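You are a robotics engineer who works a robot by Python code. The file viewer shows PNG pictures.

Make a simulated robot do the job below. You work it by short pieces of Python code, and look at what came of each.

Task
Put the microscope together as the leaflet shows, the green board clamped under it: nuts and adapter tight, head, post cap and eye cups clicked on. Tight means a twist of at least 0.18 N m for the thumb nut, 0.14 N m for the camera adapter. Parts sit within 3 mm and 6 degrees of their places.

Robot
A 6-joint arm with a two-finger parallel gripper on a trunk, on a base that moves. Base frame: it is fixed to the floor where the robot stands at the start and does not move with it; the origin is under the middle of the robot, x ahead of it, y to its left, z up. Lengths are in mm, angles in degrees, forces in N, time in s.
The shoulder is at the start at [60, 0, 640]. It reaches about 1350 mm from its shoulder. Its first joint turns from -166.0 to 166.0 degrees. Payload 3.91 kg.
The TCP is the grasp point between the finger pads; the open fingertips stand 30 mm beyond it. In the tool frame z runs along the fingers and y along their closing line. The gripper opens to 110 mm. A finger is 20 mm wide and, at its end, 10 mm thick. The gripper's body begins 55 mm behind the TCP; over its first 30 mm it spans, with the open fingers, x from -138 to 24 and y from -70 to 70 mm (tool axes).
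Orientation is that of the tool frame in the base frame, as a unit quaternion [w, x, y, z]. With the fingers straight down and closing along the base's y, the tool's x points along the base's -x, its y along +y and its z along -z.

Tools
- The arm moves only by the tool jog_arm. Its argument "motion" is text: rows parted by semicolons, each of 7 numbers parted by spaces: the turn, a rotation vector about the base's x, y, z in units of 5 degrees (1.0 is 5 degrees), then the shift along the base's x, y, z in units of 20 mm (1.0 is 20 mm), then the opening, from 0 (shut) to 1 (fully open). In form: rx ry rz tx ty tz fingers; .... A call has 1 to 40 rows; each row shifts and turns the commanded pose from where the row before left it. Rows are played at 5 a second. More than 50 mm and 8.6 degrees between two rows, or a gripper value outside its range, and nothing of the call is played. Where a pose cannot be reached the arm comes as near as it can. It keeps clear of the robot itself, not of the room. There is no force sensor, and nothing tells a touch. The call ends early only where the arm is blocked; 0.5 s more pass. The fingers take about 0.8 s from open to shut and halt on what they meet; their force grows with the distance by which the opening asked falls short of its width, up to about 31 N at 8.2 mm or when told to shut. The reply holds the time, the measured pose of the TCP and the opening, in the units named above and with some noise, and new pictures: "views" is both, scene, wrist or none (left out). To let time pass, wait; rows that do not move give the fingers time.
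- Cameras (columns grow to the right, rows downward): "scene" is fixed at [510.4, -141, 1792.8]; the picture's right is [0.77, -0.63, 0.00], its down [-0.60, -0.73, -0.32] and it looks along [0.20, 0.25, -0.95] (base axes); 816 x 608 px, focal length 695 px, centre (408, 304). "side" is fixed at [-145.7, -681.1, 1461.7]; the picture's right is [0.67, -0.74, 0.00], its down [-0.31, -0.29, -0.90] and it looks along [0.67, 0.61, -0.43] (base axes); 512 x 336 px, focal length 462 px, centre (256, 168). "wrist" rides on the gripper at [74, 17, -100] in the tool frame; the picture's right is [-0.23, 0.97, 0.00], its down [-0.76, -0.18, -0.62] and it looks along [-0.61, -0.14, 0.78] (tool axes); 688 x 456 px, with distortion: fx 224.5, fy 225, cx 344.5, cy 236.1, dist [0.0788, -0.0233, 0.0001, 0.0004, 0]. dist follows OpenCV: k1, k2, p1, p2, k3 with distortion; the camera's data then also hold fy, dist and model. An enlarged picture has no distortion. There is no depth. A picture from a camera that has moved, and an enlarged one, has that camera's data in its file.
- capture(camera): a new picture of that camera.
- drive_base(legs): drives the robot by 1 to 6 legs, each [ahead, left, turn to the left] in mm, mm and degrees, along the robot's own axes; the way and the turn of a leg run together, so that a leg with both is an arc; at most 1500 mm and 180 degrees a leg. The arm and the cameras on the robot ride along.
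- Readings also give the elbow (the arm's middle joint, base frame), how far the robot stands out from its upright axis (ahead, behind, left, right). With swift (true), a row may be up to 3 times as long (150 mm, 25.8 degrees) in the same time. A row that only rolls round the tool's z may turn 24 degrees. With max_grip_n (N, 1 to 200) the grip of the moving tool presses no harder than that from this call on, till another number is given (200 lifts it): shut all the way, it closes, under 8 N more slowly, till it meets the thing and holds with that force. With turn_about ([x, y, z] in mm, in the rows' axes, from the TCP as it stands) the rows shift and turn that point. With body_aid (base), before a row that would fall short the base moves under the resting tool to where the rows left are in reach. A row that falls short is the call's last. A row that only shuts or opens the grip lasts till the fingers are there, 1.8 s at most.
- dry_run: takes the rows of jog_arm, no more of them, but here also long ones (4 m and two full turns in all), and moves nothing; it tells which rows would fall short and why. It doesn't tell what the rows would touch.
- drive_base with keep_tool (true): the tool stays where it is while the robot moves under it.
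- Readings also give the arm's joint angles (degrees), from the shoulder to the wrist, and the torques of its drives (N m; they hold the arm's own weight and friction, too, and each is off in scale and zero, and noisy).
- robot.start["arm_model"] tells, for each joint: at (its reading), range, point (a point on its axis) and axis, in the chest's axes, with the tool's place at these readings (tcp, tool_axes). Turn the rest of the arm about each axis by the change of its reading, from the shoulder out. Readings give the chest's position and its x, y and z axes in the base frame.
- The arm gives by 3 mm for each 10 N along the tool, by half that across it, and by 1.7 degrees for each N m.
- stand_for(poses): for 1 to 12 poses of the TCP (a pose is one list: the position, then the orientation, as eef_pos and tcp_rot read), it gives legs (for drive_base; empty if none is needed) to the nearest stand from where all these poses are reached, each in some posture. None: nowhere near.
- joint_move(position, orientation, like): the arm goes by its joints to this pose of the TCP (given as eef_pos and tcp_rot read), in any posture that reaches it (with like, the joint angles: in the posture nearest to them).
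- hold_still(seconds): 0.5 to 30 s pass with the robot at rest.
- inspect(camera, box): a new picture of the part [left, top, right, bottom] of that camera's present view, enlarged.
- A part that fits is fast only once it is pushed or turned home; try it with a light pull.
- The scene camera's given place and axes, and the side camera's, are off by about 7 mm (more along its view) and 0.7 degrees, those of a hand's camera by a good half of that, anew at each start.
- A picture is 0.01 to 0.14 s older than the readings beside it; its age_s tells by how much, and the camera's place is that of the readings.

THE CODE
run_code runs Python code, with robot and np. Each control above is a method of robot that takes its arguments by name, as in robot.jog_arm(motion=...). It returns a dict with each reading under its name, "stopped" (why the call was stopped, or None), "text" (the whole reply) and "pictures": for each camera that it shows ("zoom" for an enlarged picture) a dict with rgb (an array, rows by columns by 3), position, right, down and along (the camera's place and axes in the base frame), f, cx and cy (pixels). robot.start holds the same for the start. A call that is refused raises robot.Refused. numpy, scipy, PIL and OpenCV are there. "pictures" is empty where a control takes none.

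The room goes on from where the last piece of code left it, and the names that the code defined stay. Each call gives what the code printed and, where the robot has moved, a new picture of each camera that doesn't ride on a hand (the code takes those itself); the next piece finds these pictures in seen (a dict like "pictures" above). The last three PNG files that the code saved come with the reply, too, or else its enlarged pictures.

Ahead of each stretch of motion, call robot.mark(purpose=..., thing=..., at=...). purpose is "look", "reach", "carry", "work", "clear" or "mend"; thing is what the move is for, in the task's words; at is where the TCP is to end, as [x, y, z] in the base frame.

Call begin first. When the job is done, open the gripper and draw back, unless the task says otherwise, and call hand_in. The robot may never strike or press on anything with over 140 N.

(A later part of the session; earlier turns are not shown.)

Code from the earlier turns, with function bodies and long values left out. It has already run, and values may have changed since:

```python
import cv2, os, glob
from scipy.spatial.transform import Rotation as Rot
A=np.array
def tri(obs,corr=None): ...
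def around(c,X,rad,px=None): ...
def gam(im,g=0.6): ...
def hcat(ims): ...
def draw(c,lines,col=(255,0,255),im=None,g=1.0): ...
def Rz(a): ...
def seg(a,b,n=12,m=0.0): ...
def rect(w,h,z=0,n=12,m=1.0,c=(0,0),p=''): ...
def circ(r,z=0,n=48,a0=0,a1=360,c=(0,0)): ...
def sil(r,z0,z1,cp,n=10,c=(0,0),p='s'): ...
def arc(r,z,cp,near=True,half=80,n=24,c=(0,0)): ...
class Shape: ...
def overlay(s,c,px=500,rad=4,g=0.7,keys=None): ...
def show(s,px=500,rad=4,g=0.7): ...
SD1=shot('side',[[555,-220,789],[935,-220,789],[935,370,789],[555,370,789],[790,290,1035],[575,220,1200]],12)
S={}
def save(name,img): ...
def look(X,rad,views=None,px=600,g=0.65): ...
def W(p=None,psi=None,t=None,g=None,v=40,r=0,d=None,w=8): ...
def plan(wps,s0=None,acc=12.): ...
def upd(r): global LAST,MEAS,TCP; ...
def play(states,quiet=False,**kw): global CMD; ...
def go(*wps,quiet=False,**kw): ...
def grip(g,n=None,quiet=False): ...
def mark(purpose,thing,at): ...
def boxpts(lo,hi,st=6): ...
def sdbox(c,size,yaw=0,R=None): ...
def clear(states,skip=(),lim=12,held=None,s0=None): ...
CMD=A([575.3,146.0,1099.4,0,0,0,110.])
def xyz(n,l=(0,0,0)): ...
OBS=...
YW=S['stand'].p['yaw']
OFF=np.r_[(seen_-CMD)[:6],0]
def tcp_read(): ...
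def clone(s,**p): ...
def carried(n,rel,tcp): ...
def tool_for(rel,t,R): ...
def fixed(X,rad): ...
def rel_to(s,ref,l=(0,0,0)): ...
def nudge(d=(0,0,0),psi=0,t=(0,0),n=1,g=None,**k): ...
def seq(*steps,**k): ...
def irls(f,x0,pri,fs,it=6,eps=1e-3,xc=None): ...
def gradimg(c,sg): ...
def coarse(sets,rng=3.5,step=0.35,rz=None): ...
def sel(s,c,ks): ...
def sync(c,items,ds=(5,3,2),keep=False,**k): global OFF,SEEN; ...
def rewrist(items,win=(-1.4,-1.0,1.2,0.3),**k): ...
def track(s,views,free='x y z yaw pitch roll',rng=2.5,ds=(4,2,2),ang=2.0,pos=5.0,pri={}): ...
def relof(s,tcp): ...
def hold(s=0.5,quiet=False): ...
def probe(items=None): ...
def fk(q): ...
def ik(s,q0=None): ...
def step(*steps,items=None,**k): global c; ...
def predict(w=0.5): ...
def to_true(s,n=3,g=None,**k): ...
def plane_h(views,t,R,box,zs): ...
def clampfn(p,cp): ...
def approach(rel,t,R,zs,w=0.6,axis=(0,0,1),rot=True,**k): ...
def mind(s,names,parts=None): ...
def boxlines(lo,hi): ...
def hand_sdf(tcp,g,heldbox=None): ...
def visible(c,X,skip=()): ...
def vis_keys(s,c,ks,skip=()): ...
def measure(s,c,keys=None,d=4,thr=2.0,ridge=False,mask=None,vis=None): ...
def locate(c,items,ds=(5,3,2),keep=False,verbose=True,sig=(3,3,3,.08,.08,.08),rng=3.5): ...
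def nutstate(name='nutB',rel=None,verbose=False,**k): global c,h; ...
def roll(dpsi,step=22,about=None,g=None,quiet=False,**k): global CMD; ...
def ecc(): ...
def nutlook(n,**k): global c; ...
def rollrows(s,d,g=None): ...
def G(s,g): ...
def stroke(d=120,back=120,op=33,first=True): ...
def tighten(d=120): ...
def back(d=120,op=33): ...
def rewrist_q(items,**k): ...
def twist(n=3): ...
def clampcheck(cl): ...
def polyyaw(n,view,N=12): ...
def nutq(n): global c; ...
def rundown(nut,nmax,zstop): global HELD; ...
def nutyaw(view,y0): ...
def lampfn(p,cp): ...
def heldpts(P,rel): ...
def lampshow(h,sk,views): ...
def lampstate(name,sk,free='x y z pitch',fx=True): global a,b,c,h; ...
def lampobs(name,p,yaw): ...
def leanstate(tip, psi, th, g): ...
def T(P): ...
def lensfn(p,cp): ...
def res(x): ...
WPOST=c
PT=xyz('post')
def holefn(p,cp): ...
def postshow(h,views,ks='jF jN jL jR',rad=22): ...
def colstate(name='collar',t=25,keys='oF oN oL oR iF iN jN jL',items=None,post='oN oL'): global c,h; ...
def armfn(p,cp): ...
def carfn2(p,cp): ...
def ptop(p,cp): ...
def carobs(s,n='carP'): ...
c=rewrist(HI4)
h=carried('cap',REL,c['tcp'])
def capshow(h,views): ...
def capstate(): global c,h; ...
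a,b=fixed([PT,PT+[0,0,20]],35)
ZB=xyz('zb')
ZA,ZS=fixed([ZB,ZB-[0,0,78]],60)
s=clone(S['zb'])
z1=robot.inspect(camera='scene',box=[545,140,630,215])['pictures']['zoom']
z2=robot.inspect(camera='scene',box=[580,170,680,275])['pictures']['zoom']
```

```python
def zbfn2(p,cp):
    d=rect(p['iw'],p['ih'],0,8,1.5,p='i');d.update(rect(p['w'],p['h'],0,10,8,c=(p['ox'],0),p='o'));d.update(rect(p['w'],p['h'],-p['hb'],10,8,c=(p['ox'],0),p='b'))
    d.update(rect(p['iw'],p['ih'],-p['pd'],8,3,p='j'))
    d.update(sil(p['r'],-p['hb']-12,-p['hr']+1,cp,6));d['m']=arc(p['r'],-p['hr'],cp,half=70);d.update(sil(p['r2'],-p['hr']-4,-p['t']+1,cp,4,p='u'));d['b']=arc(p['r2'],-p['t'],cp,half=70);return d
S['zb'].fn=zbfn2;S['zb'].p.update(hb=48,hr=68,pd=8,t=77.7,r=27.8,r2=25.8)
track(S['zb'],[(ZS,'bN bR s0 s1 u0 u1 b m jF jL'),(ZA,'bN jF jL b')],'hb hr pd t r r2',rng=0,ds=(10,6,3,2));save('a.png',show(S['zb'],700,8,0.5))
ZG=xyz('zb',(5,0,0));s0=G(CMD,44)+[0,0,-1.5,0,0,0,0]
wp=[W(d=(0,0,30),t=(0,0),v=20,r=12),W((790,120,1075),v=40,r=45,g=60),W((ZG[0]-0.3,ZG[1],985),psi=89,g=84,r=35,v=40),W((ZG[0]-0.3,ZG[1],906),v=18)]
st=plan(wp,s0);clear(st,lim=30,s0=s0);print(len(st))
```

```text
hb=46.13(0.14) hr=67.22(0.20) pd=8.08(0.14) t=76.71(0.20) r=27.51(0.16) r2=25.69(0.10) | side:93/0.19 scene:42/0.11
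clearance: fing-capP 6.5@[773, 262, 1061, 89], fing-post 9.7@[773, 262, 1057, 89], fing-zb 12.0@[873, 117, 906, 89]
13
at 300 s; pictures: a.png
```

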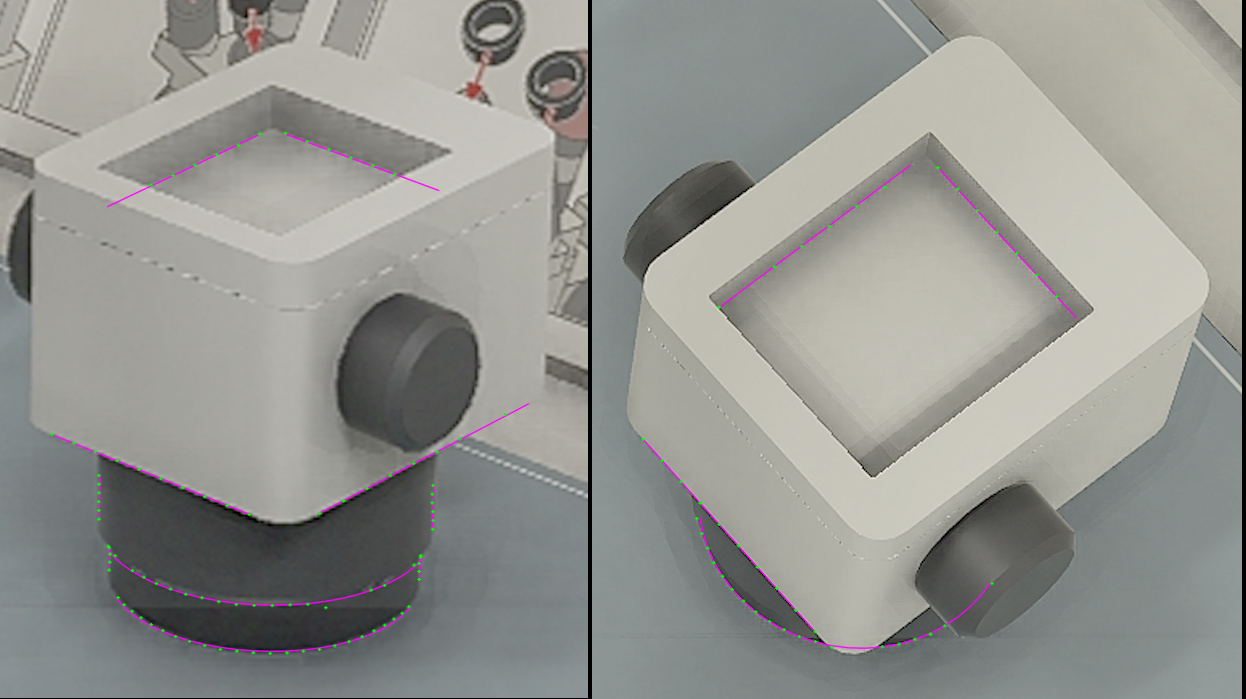

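```python
mark('clear','post cap',CMD[:3]+[0,0,30]);play([s0],quiet=True);HELD=None
mark('reach','zoom body',[ZG[0],ZG[1],873]);go(*wp)
c=rewrist({'zb':'iF iN iL iR oF oN oL oR','cupB':'i','ep1':'l','mat':'F'});WZB=c
save('a.png',cv2.resize(gam(c['rgb'],0.8),None,fx=0.4,fy=0.4,interpolation=cv2.INTER_AREA))
```

```text
t=303.6 meas [870.5, 119.0, 906.6, 89.03, 0.24, 0.08, 83.1] err [-2.33, 2.23, 0.6, 0.03, 0.24, 0.08] tq [0.82, -49.6, -0.26, -20.8, 0.27, -0.48, -0.19] j6 -80.8 
view k [ 0.63  0.46 -0.74  0.01  0.12  0.1 ] sd [0.11 0.18 0.09] zb:71/0.13 mat:15/0.43
seen [870.54 116.94 906.91  88.99   0.12   0.18  83.1 ] seen-meas [ 0.04 -2.06  0.31 -0.04 -0.12  0.1 ] seen-cmd [-2.28  0.18  0.91 -0.01  0.12  0.18]
at 304 s; pictures: scene, side, a.png
```

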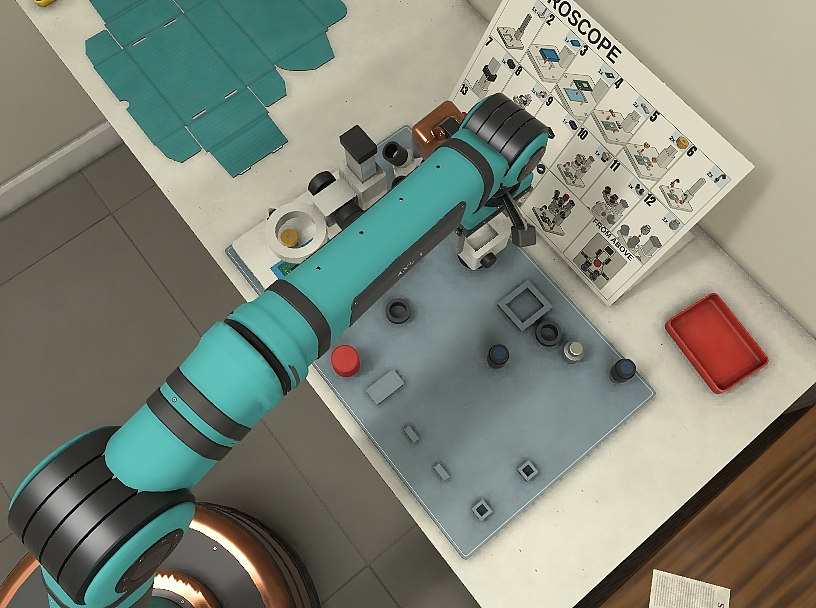

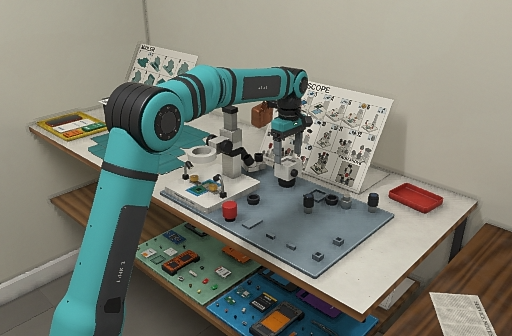

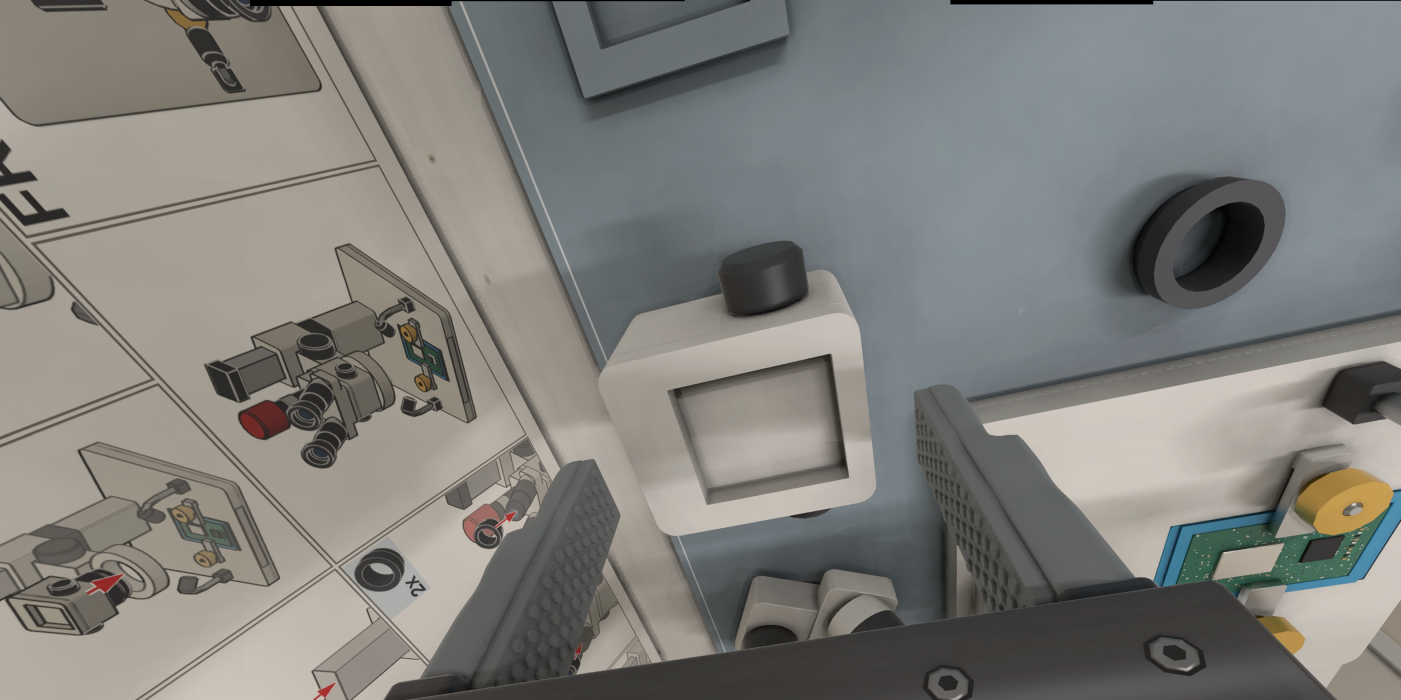

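```python
go(W((ZG[0]+1.0,ZG[1]-0.2,873-0.8),psi=89,g=80,v=16));grip(0)
c=rewrist({'cupA':'i','stand':'bR rF rN rL rR','mat':'F'});h=clone(S['zb']);track(h,[(c,'iF iN iL iR oL bR')],'x y z yaw',rng=1.5,pri=dict(z=0.3));REL=relof(h,c['tcp']);print(REL[0],Rot.from_matrix(REL[1]).as_euler('ZYX',degrees=True))
save('a.png',overlay(h,c,700,10,0.8))
print(LAST['text'][:900]);print(robot.start['arm_model'])
```

```text
t=304.8 meas [873.0, 115.4, 872.5, 89.03, 0.16, 0.16, 79.4] err [-1.13, -1.17, 0.3, 0.03, 0.16, 0.16] tq [1.17, -48.62, -0.08, -20.67, 0.25, -0.4, -0.18] j6 -80.9 
t=306.0 meas [872.8, 115.3, 872.8, 89.03, 0.08, -0.08, 69.7] err [-1.33, -1.27, 0.6, 0.03, 0.08, -0.08] tq [0.47, -48.87, -0.39, -19.44, 0.28, -0.03, 0.0] j6 -80.9 
view k [ 0.12 -0.46  0.77  0.05 -0.02 -0.06] sd [0.25 0.17 0.13] cupA:36/0.24 stand:11/0.66 mat:9/0.05
seen [873.05 115.52 872.99  88.99   0.11   0.02  69.7 ] seen-meas [ 0.25  0.22  0.19 -0.03  0.03  0.1 ] seen-cmd [-1.08 -1.05  0.79 -0.01  0.11  0.02]
x=868.05(0.03) y=116.83(0.05) z=865.73(0.07) yaw=-1.02(0.07) | wrist:48/0.14
[-1.20787967  5.01641898  7.26616783] [-89.98188703   0.02214475 179.89041266]
time_s: 306.0
eef_pos: [872.8, 115.3, 872.8]
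tcp_rot: [0.001, -0.701, 0.713, 0.0]
finger_gap: 69.7
joint angles: [-8.1, 22.9, 0.0, 80.9, 0.1, 75.9, -80.9]
joint torques: [0.47, -48.87, -0.39, -19.44, 0.28, -0.03, 0.0]
elbow: [331.3, 38.8, 1167.5]
joints allow a turn about the tool's z of: [250.0, -90.0]
robot x, y, heading: [-2.1, -1.9, 0.2]
stands out: [929.0, 305.0, 305.0, 305.0]
chest position: [63.6, -0.3, 639.5]
chest axes: [[1.0, -0.0001, -0.0048], [0.0001, 1.0, -0.0005], [0.0048, 0.0005, 1.0]]
{'at': [-15.86, -5.57, 0.0, 92.89, -0.03, 92.61, 15.86], 'range': [[-164.0, 164.0], [-84.0, 118.0], [0.0, 0.0], [2.0, 147.0], [-164.0, 164.0], [-115.0, 115.0], [-172.0, 172.0]], 'point': [[-1.2, -0.2, -149.3], [-1.6, -0.3, 0.7], [-18.6, -5.1, 177.6], [-14.2, -3.7, 595.1], [151.8, 43.5, 650.0], [509.3, 145.1, 668.4], [509.6, 145.1, 598.4]], 'axis': [[0.0025, 0.0004, -1.0], [-0.2733, 0.9619, -0.0003], [0.0, 0.0, 0.0], [-0.2733, 0.9619, -0.0003], [0.9607, 0.273, 0.0494], [-0.2733, 0.9619, -0.0008], [0.004, 0.0003, -1.0]], 'slides': [False, False, False, False, False, False, False], 'tcp': [510.1, 145.1, 463.4], 'tool_axes': [[-1.0, -0.0001, -0.004], [-0.0001, 1.0, 0.0003], [0.004, 0.0003, -1.0]]}
at 306 s; pictures: scene, side, a.png
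```

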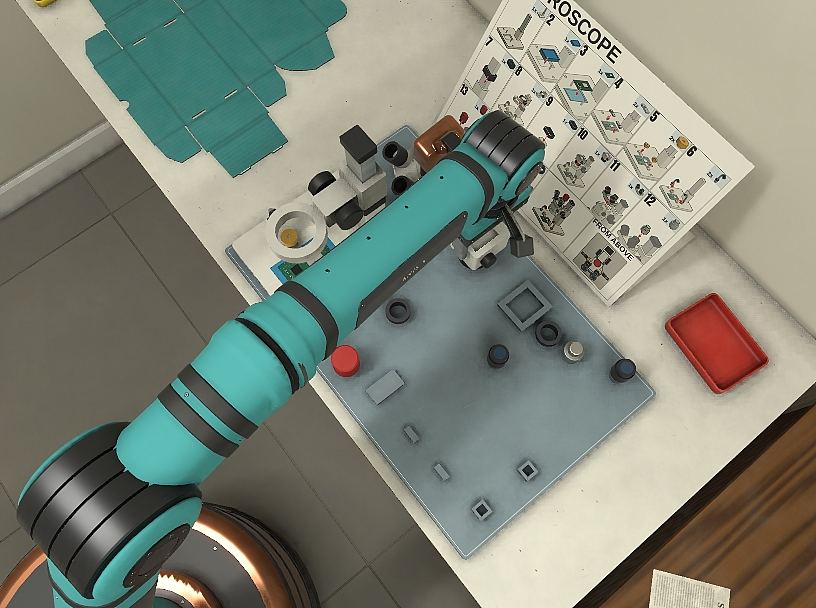

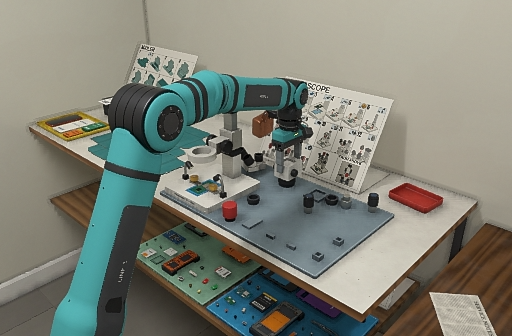

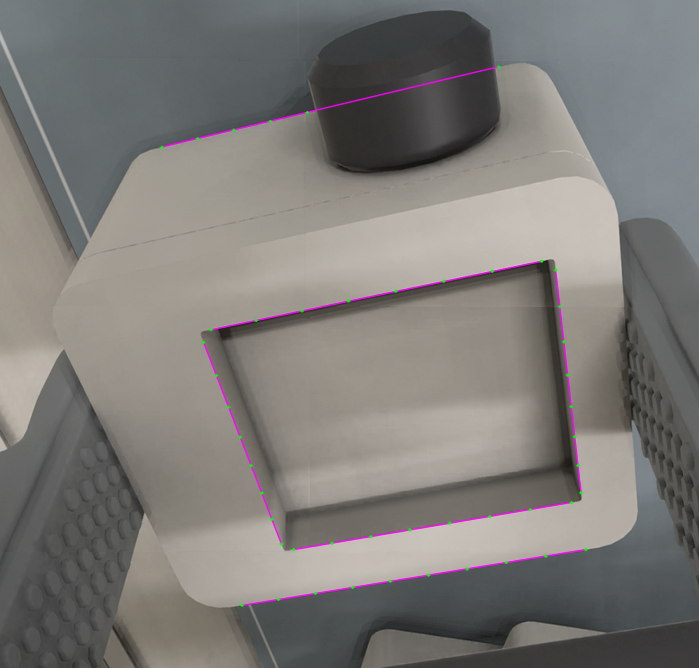

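```python
REL=(A([REL[0][0],5.0,7.1]),REL[1])
for k in('zb','zb.k'): OBS.pop(k)
ZBP=np.r_[boxpts([-30,-29,-47],[40,29,0],6),boxpts([-12,-42,-35],[12,42,-12],6),circ(28,-67,30),circ(26,-78,30)];HP=(heldpts(ZBP,REL),70)
RG,RGR=xyz('carP',(-117,0,-35)),S['carP'].frame()[1];print(RG)
e=tool_for(REL,RG+RGR@A([0,0,78+4]),RGR)-A([0.3,0.8,0.3,0,0,0,0]);print(e)
wp=[W(d=(0,0,60),v=25,r=25),W((780,95,1035),v=40,r=60),W((e[0],130,1045),v=40,r=50),W((e[0],e[1],1043),psi=e[3],t=e[4:6],v=35,r=16),W(e[:3],v=10)]
st=plan(wp);clear(st,lim=30,held=HP,skip=('mat',));print(len(st))
```

```text
[655.33726268 264.63514147 926.91243858]
[ 659.12334352  262.67756339 1015.7557803    88.96906637    0.01113795   -0.55453154    0.        ]
clearance: held-carP.r 3.7@[659, 263, 1016, 89], copper-capP 5.0@[829, 106, 981, 89], copper-post 9.9@[829, 106, 981, 89], held-carP.a 13.5@[659, 263, 1016, 89], held-carP.k 22.5@[659, 263, 1016, 89]
16
at 306 s; pictures: none, as the robot has not moved
```

```python
wp=[W(d=(0,0,60),v=25,r=25),W((835,80,1040),v=40,r=50),W((e[0],120,1048),v=40,r=55),W((e[0],e[1],1045),psi=e[3],t=e[4:6],v=35,r=16),W(e[:3],v=10)]
st=plan(wp);clear(st,lim=35,held=HP,skip=('mat',));print(len(st))
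d_=min(mind(s,['capP','post'])[0] for s in st);print(d_)
if d_>22:
    mark('carry','zoom body',[e[0],e[1],981]);play(st)
    HELD=([-1,0,46],[84,70,78])
    HI5={'stand':'bN bF bL bR pN pF pR rF rN rL rR','carP':'oR oF oN ro aN aR aL bR','capP':'oF oN oL oR bR','collarP':'bR'}
    S['capP'].own=('capP','post');c=rewrist(HI5);h=carried('zb',REL,c['tcp']);track(h,[(c,'iF iN iL iR oL bR')],'x y z yaw roll',rng=0,pri=dict(z=0.3,roll=0.5));print(relof(h,c['tcp'])[0])
    print('barrel end rel ring',rel_to(h,S['carP'],(0,0,-78))-A([-117,0,-35,0,0,0]))
    a,b=fixed([RG,RG+[0,0,85]],60)
    def zshow(h,views):
        ims=[]
        for vv in views:
            v=around(vv,[RG,RG+[0,0,60]],48,700);cv=h.curves(vv)
            im=draw(v,[cv[k] for k in ('iF iN iL iR oL bR' if vv['name']=='wrist' else 'b m s0 s1 bN bR').split()],g=0.6);s_=S['carP'].curves(vv);ims.append(draw(v,[s_['ri'],s_['ro'],s_['aN']],(0,255,255),im))
        return hcat(ims)
    save('a.png',zshow(h,(c,b,a)))
```

```text
clearance: held-carP.r 3.7@[659, 263, 1016, 89], held-carP.a 13.5@[659, 263, 1016, 89], held-carP.k 22.5@[659, 263, 1016, 89], copper-capP 29.8@[856, 100, 981, 89], copper-post 33.6@[856, 100, 981, 89]
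17
33.740199791809054
t=309.8 meas [659.2, 263.0, 1016.0, 89.03, 0.16, -0.49, 69.7] err [0.08, 0.32, 0.24, 0.06, 0.15, 0.07] tq [0.45, -36.02, -0.35, -24.14, 0.26, -0.44, -0.02] j6 -65.1 
view k [ 0.89 -0.47 -0.73  0.08 -0.06 -0.16] sd [0.14 0.08 0.06] stand:68/0.17 carP:42/0.29 capP:30/0.49 collarP:5/0.93
seen [ 658.94  263.77 1015.52   89.1    -0.04   -0.44   69.7 ] seen-meas [-0.26  0.77 -0.48  0.07 -0.2   0.05] seen-cmd [-0.18  1.09 -0.24  0.13 -0.05  0.11]
x=654.00(0.03) y=265.05(0.05) z=1008.20(0.07) yaw=-0.93(0.07) roll=-0.06(0.07) | wrist:48/0.11
[-1.20496615  5.01656499  7.27734495]
barrel end rel ring [-0.68  0.3   3.3   0.12  0.11  0.03]
at 310 s; pictures: scene, side, a.png
```

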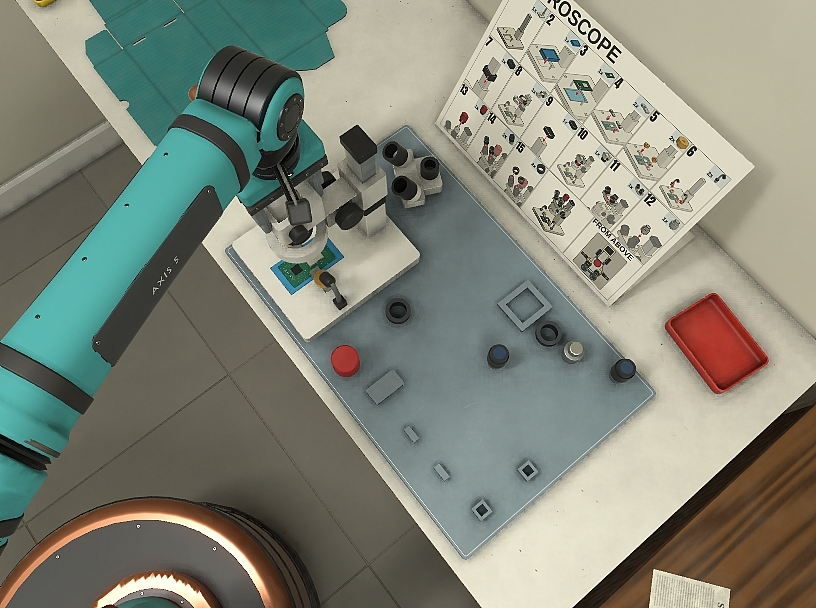

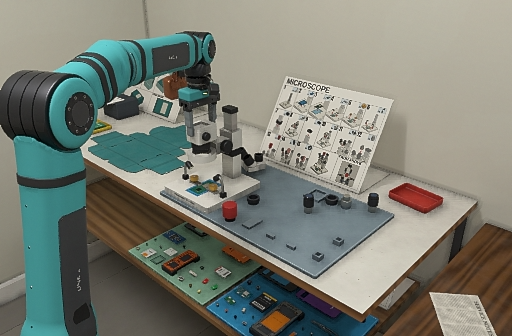

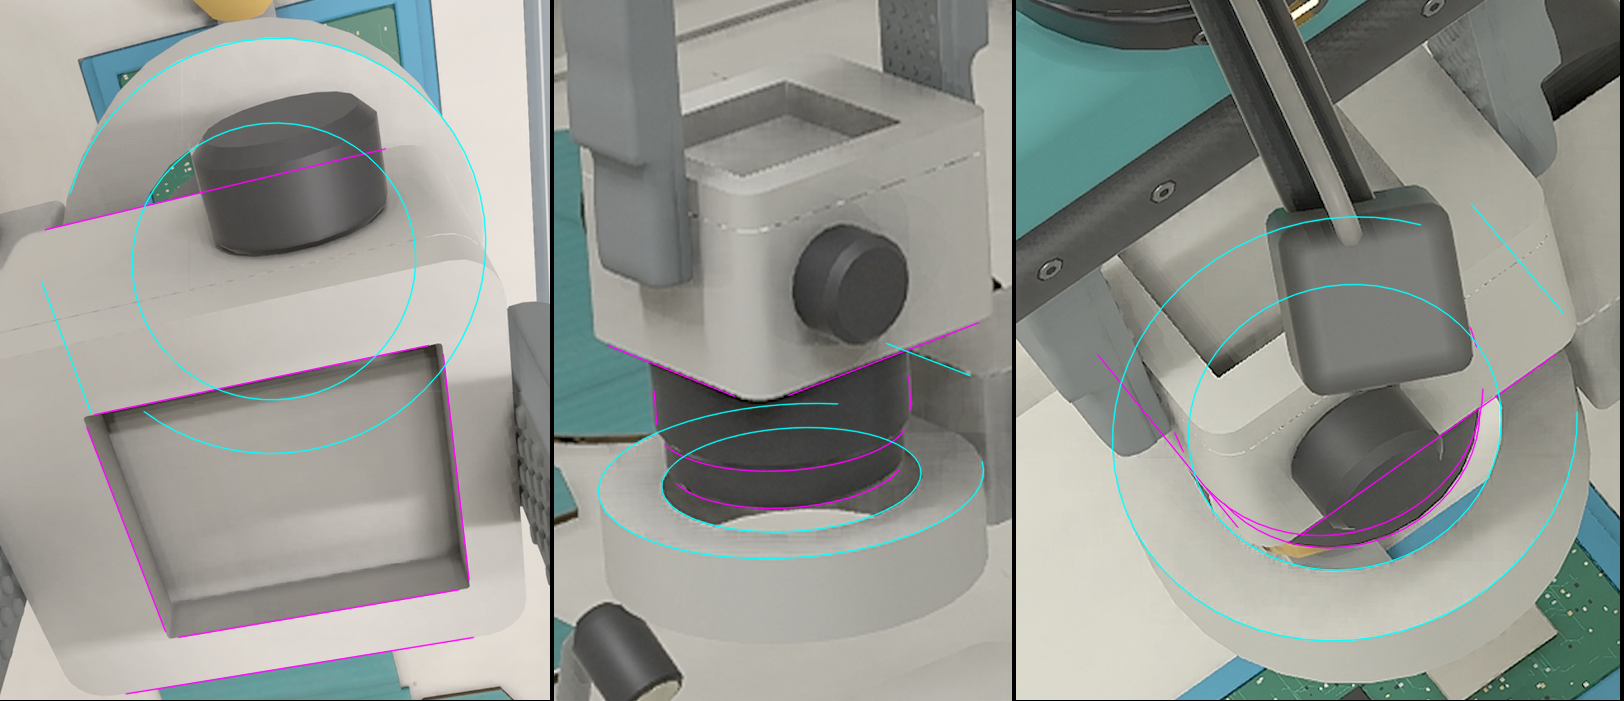

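```python
REL=relof(h,c['tcp'])
def zstate():
    global c,h
    c=rewrist(HI5,verbose=False);h=carried('zb',REL,c['tcp']);r=rel_to(h,S['carP'],(0,0,-67.5))-A([-117,0,-35,0,0,0]);print('   shoulder rel ring',r.round(2));return r
seq((0.45,0,-6),(0.05,0,-6),(0,0,-5));zstate();a,b=fixed([RG,RG+[0,0,85]],60);save('a.png',zshow(h,(b,a)))
```

```text
t=310.7 meas [660.3, 261.9, 999.7, 89.03, 0.24, -0.57, 69.7] err [0.68, -0.77, 0.94, 0.06, 0.23, -0.01] tq [0.49, -36.26, -0.38, -23.65, 0.12, -0.35, -0.19] j6 -65.3 
seen [659.8  262.3  999.46  89.09   0.08  -0.51  69.7 ] seen-meas [-0.5   0.4  -0.24  0.06 -0.16  0.06] seen-cmd [ 0.18 -0.37  0.71  0.12  0.07  0.05]
   shoulder rel ring [ 0.15 -0.98 -2.27  0.11  0.05  0.15]
at 311 s; pictures: scene, side, a.png
```

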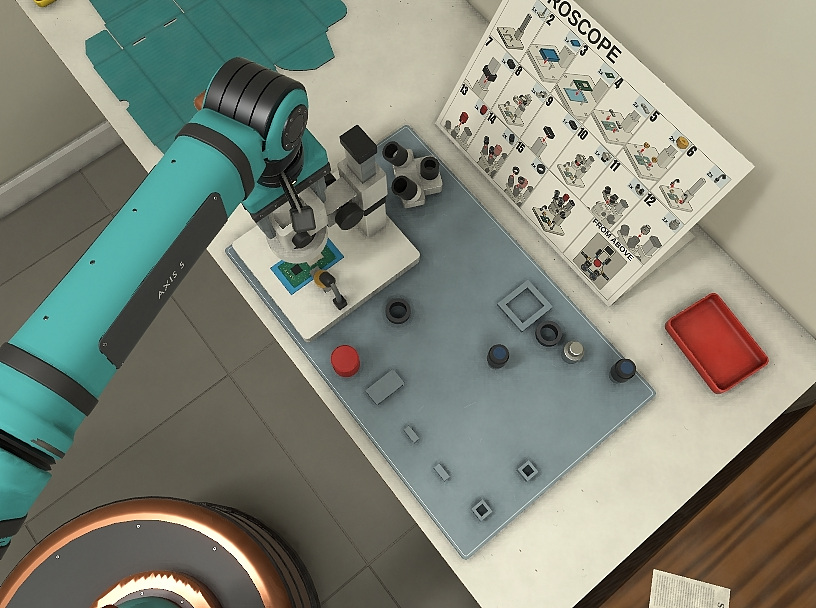

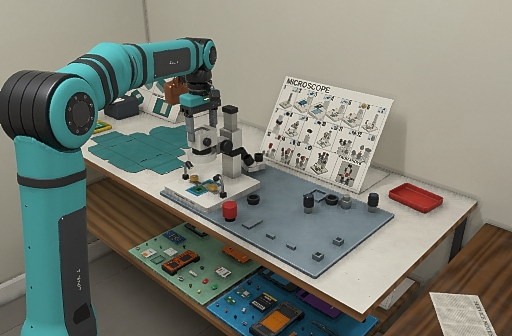

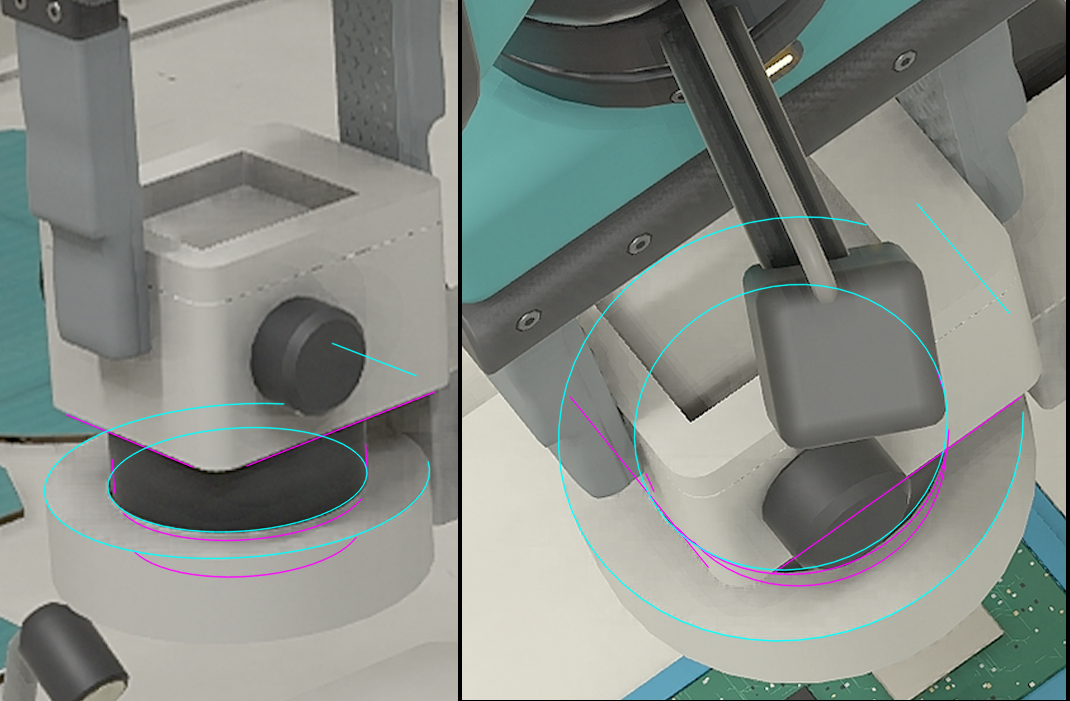

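```python
seq((-0.2,0.5,-3.5),(0,0,-3.5));r_=zstate()
if OFF[2]<1.8 and r_[2]<-8:
    rem=21.0+r_[2];seq((0,0,-(rem-3)),(0,0,-3.3));r_=zstate()
a,b=fixed([RG,RG+[0,0,85]],60);save('a.png',zshow(h,(b,a)))
```

```text
t=311.6 meas [659.5, 263.9, 991.3, 89.03, 0.16, -0.49, 69.7] err [0.07, 0.73, -0.46, 0.06, 0.15, 0.07] tq [0.66, -36.61, -0.89, -23.88, 0.17, -0.48, -0.06] j6 -65.2 
seen [659.74 262.9  991.79  89.08  -0.06  -0.42  69.7 ] seen-meas [ 0.24 -1.    0.49  0.05 -0.22  0.07] seen-cmd [ 0.31 -0.27  0.04  0.11 -0.07  0.13]
   shoulder rel ring [-0.11 -0.54 -9.93  0.1   0.13  0.01]
t=312.3 meas [660.9, 263.9, 980.7, 89.03, 0.16, -0.49, 69.7] err [1.47, 0.73, 0.31, 0.06, 0.15, 0.07] tq [1.31, -36.65, -0.72, -24.16, 0.29, -0.51, -0.17] j6 -65.3 
seen [660.09 262.72 980.79  89.09  -0.04  -0.47  69.7 ] seen-meas [-0.81 -1.18  0.09  0.07 -0.2   0.02] seen-cmd [ 0.66 -0.45  0.41  0.12 -0.05  0.08]
   shoulder rel ring [  0.2   -0.67 -20.94   0.11   0.08   0.03]
at 312 s; pictures: scene, side, a.png
```

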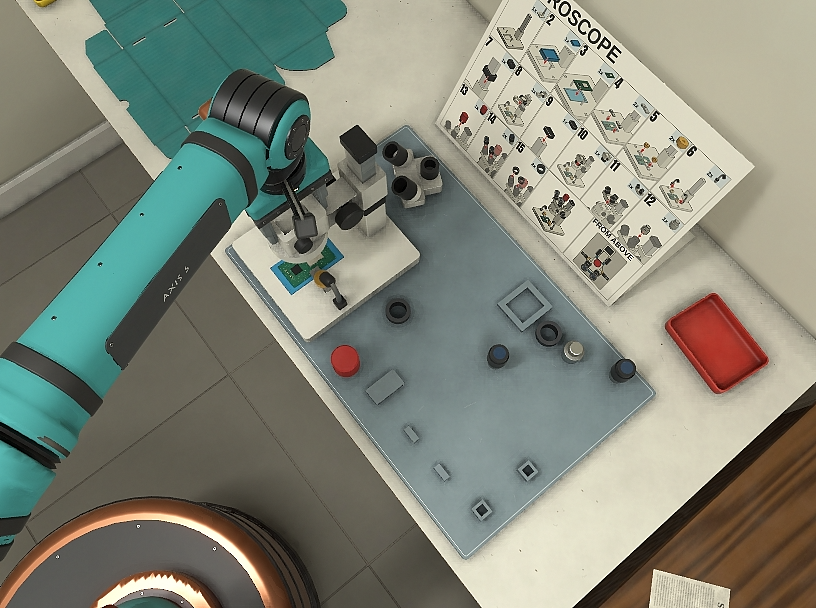

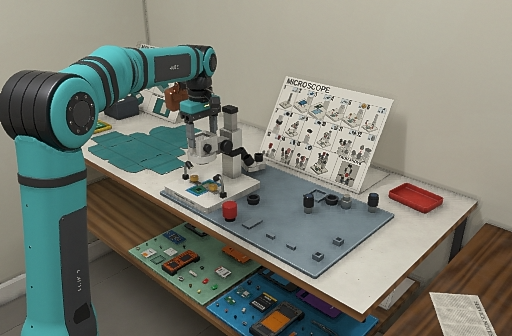

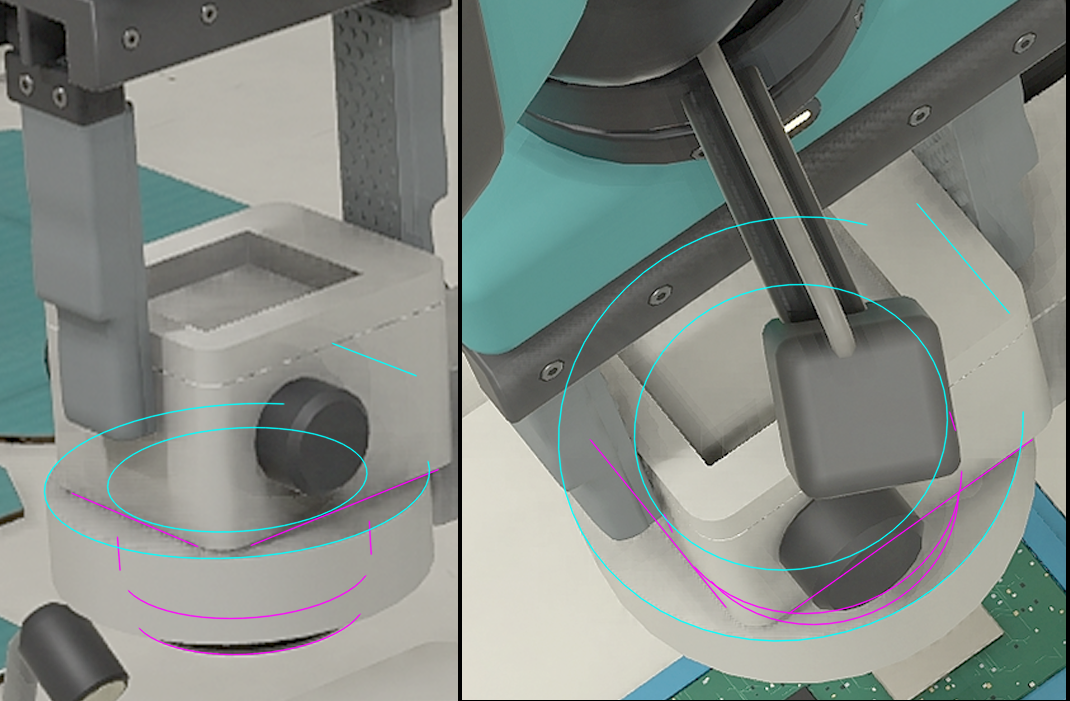

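```python
seq((0,0.2,-2.0));r_=zstate();WZP=c
HC=A([872,272,820.]);HA,HS=fixed([HC+[0,0,-32],HC+[0,0,60]],75)
save('a.png',look([HC+[0,0,-32],HC+[0,0,45]],65,[HA,HS],850,0.6))
save('b.png',look([HC+[0,0,-32],HC+[0,0,45]],65,[WPOST,SD1],850,0.6))
```

```text
t=312.9 meas [659.9, 264.3, 980.1, 89.03, 0.24, -0.57, 69.7] err [0.46, 0.93, 1.71, 0.06, 0.23, -0.01] tq [0.43, -35.84, -0.46, -22.99, 0.36, -0.43, -0.14] j6 -65.1 
seen [659.88 263.43 979.97  89.06  -0.06  -0.54  69.7 ] seen-meas [-0.02 -0.87 -0.13  0.04 -0.3   0.03] seen-cmd [ 0.44  0.06  1.59  0.09 -0.07  0.02]
   shoulder rel ring [  0.05   0.01 -21.76   0.08   0.02   0.01]
at 313 s; pictures: scene, side, a.png, b.png
```

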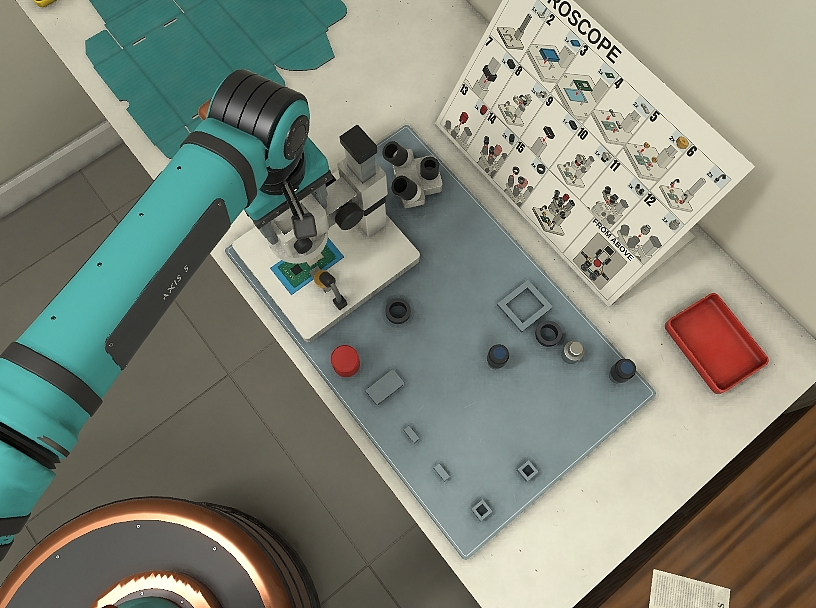

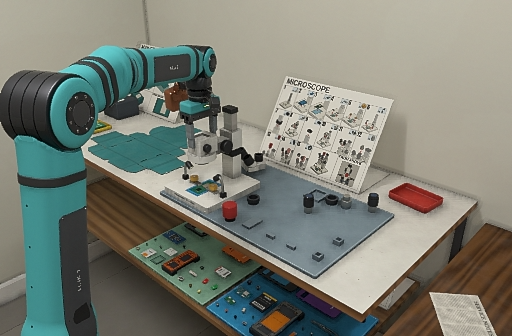

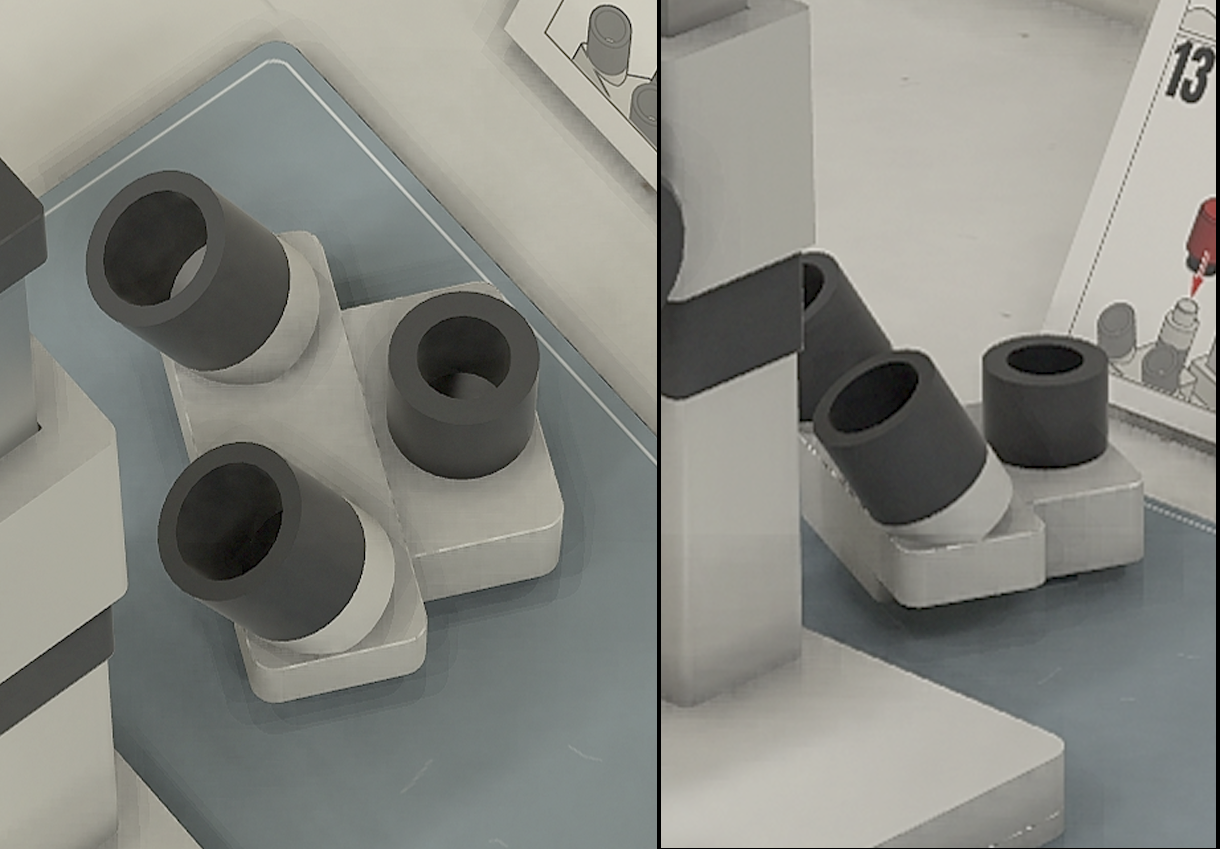

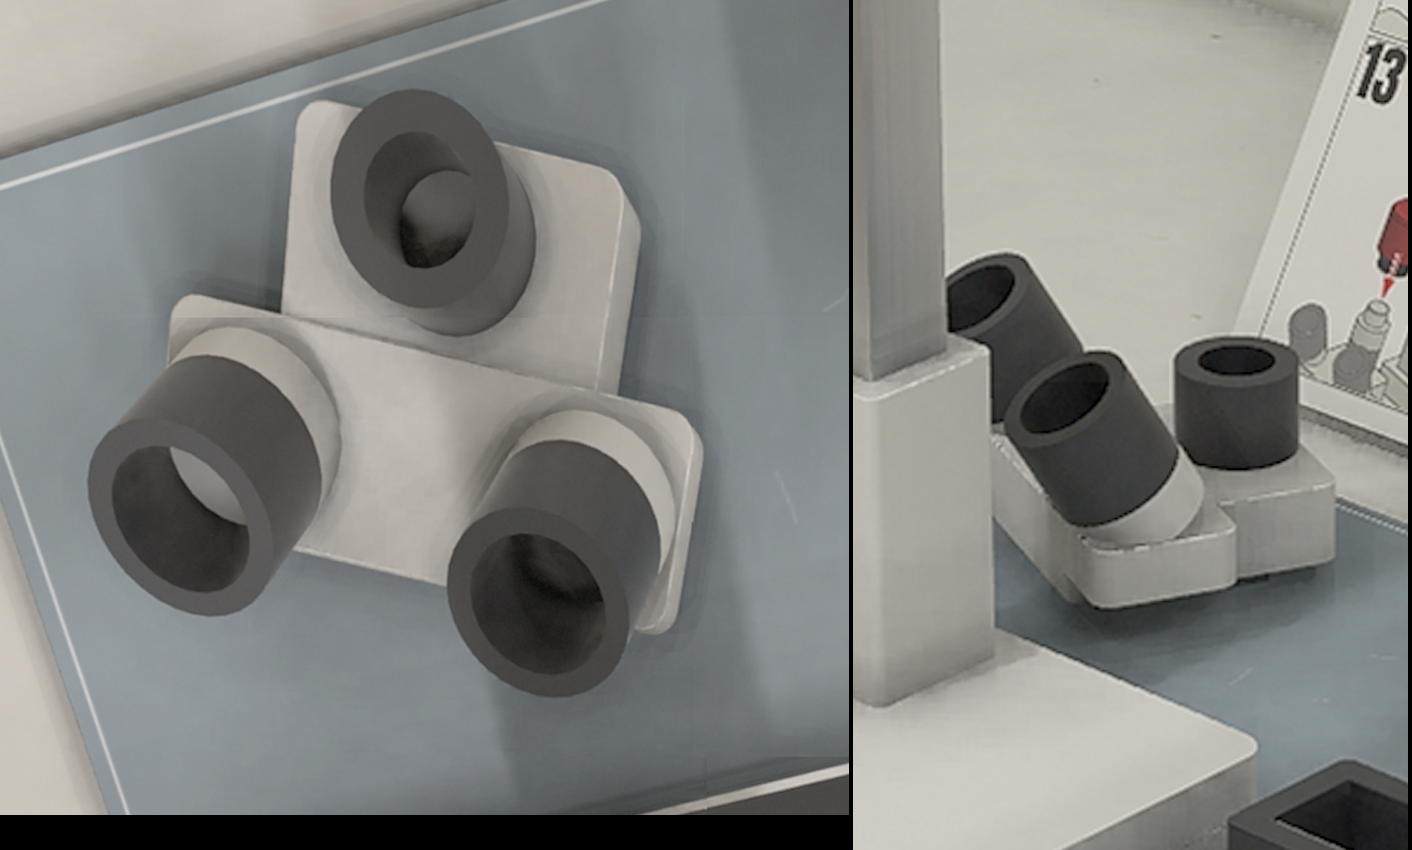

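```python
S['zbP']=clone(h);S['zbP'].own=('zbP',)
P2=[HC+[0,0,-32],HC+[0,0,45]]
va,vb,vw=[around(v_,P2,65,850) for v_ in(HA,HS,WPOST)]
pp=tri([(va,(464,358)),(vb,(385,360)),(vw,(420,198))]);tr=tri([(va,(230,521)),(vb,(213,397)),(vw,(538,602))]);tl=tri([(va,(156,248)),(vw,(180,518))]);print(pp,tr,tl)
d=tl[0]-tr[0];yaw=np.degrees(np.arctan2(d[1],d[0]))-90;print(yaw,np.linalg.norm(d))
loc=lambda X:((X-pp[0])@Rz(yaw)).round(1)
print('tube',loc(tr[0]),loc(tl[0]))
for nm,o in dict(rearR=[(va,(560,518)),(vb,(480,478)),(vw,(620,176))],rearRb=[(va,(556,572)),(vb,(482,560))],barRF=[(va,(254,668)),(vb,(236,548)),(vw,(648,630))],barRR=[(va,(424,632)),(vb,(383,524)),(vw,(695,418))],barRRb=[(va,(424,670)),(vb,(384,582))],barLR=[(va,(318,232)),(vw,(175,293))]).items():
    X,e_=tri(o);print(nm,loc(X),X[2].round(1),e_)
```

```text
(array([898.62100416, 262.11890193, 837.58040944]), array([0.25, 0.06, 0.3 ])) (array([835.84025352, 258.39783445, 850.06657553]), array([0.19, 0.18, 0.35])) (array([863.12886404, 314.43826542, 849.28882295]), array([0.15, 0.15]))
-25.963537290132678 62.33620991135077
tube [-54.8 -30.8  12.5] [-54.8  31.5  11.7]
rearR [ 13.3 -27.7 -21.1] 816.4 [0.26 0.53 0.77]
rearRb [ 13.  -28.6 -42.1] 795.4 [0. 0.]
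barRF [-54.3 -45.4 -19.8] 817.8 [0.88 0.96 0.69]
barRR [-19.4 -47.4 -18.6] 819.0 [0.44 0.31 0.74]
barRRb [-19.8 -48.1 -33.2] 804.4 [0.05 0.05]
barLR [-18.1  48.5 -23.4] 814.1 [0.22 0.22]
at 313 s; pictures: none, as the robot has not moved
```

```python
def tubeR(p): return Rot.from_euler('y',-p['ta'],degrees=True).as_matrix()
def headfn(p,cp):
    d={'pi':circ(p['pri'],0,36),'po':circ(p['pro'],0,40)};d.update(sil(p['pro'],-3,-p['ph']+2,cp,6,p='ps'));d['pb']=arc(p['pro'],-p['ph'],cp,half=70)
    Rt=tubeR(p)
    for k,s in(('L',1),('R',-1)):
        o=A([p['tx'],s*p['ty'],p['tz']]);q=(cp-o)@Rt
        d['ti'+k]=circ(p['tri'],0,36)@Rt.T+o;d['to'+k]=circ(p['tro'],0,40)@Rt.T+o
        for kk,vv in sil(p['tro'],-3,-20,q,6,p='ts'+k).items(): d[kk]=vv@Rt.T+o
        d['tb'+k]=arc(p['tro'],-p['tl'],q,half=60)@Rt.T+o
    z=-p['ph'];x0,x1,x2,y1,y2=p['x0'],p['x1'],p['x2'],p['y1'],p['y2']
    for k,s in(('L',1),('R',-1)):
        d['r'+k]=seg([x1+2,s*y1,z],[x2-5,s*y1,z],8);d['rb'+k]=seg([x1+2,s*y1,-p['hb']],[x2-5,s*y1,-p['hb']],8)
        d['a'+k]=seg([x0+5,s*y2,z],[x1-5,s*y2,z],8);d['ab'+k]=seg([x0+5,s*y2,-p['ha']],[x1-5,s*y2,-p['ha']],8)
        d['rF'+k]=seg([x2,s*13,z],[x2,s*(y1-5),z],6);d['aF'+k]=seg([x1,s*(y1+2),z],[x1,s*(y2-5),z],6)
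    d['aN']=seg([x0,-12,z],[x0,12,z],8);d['rbN']=seg([x0,-y1+5,-p['hb']],[x0,y1-5,-p['hb']],10);d['rbF']=seg([x2,-y1+5,-p['hb']],[x2,y1-5,-p['hb']],10)
    d.update(rect(44,38,-p['hb']-p['gh'],8,2,c=(p['gx'],0),p='g'))
    return d
S['head']=hd=Shape(headfn,'',x=pp[0][0],y=pp[0][1],z=838,yaw=yaw,pri=9.2,pro=15,ph=20.5,ta=30,tx=-54.8,ty=31.1,tz=12,tri=11.7,tro=15,tl=24,x0=-56,x1=-19,x2=14,y1=29,y2=48,hb=42,ha=34,gx=-26,gh=8)
track(hd,[(HA,'pi po ps0 ps1 pb tiL toL tiR toR tsL0 tsL1 tsR0 tsR1'),(HS,'pi po ps0 ps1 pb tiR toR tsR0 tsR1'),(WPOST,'pi po tiL toL tiR toR tsL0 tsL1 tsR0 tsR1')],'x y z yaw pri pro ph ta tx ty tz tri tro',rng=0,ds=(8,5,3,2))
save('a.png',show(hd,560,5,0.5))
track(hd,[(HA,'rR rbR aR abR rFR aFL rL aN tbL tbR'),(HS,'rbR abR rR aR tbR'),(WPOST,'rL rR rFR rFL aFL aFR aN aR abR rbR tbL tbR')],'x0 x1 x2 y1 y2 hb ha tl',rng=0,ds=(10,6,3,2))
save('b.png',show(hd,560,5,0.8))
```

```text
x=898.46(0.04) y=262.20(0.03) z=837.66(0.09) yaw=-25.92(0.03) pri=9.28(0.03) pro=14.91(0.03) ph=21.85(0.13) ta=29.68(0.19) tx=-54.99(0.04) ty=30.95(0.02) tz=12.55(0.10) tri=11.75(0.03) tro=15.87(0.02) | scene:269/0.26 side:191/0.17 wrist:229/0.26
x0=-54.20(0.10) x1=-17.73(0.06) x2=14.93(0.06) y1=28.95(0.06) y2=47.20(0.07) hb=42.02(0.21) ha=35.21(0.25) tl=26.04(0.06) | scene:102/0.22 side:52/0.25 wrist:114/0.28
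at 313 s; pictures: a.png, b.png
```

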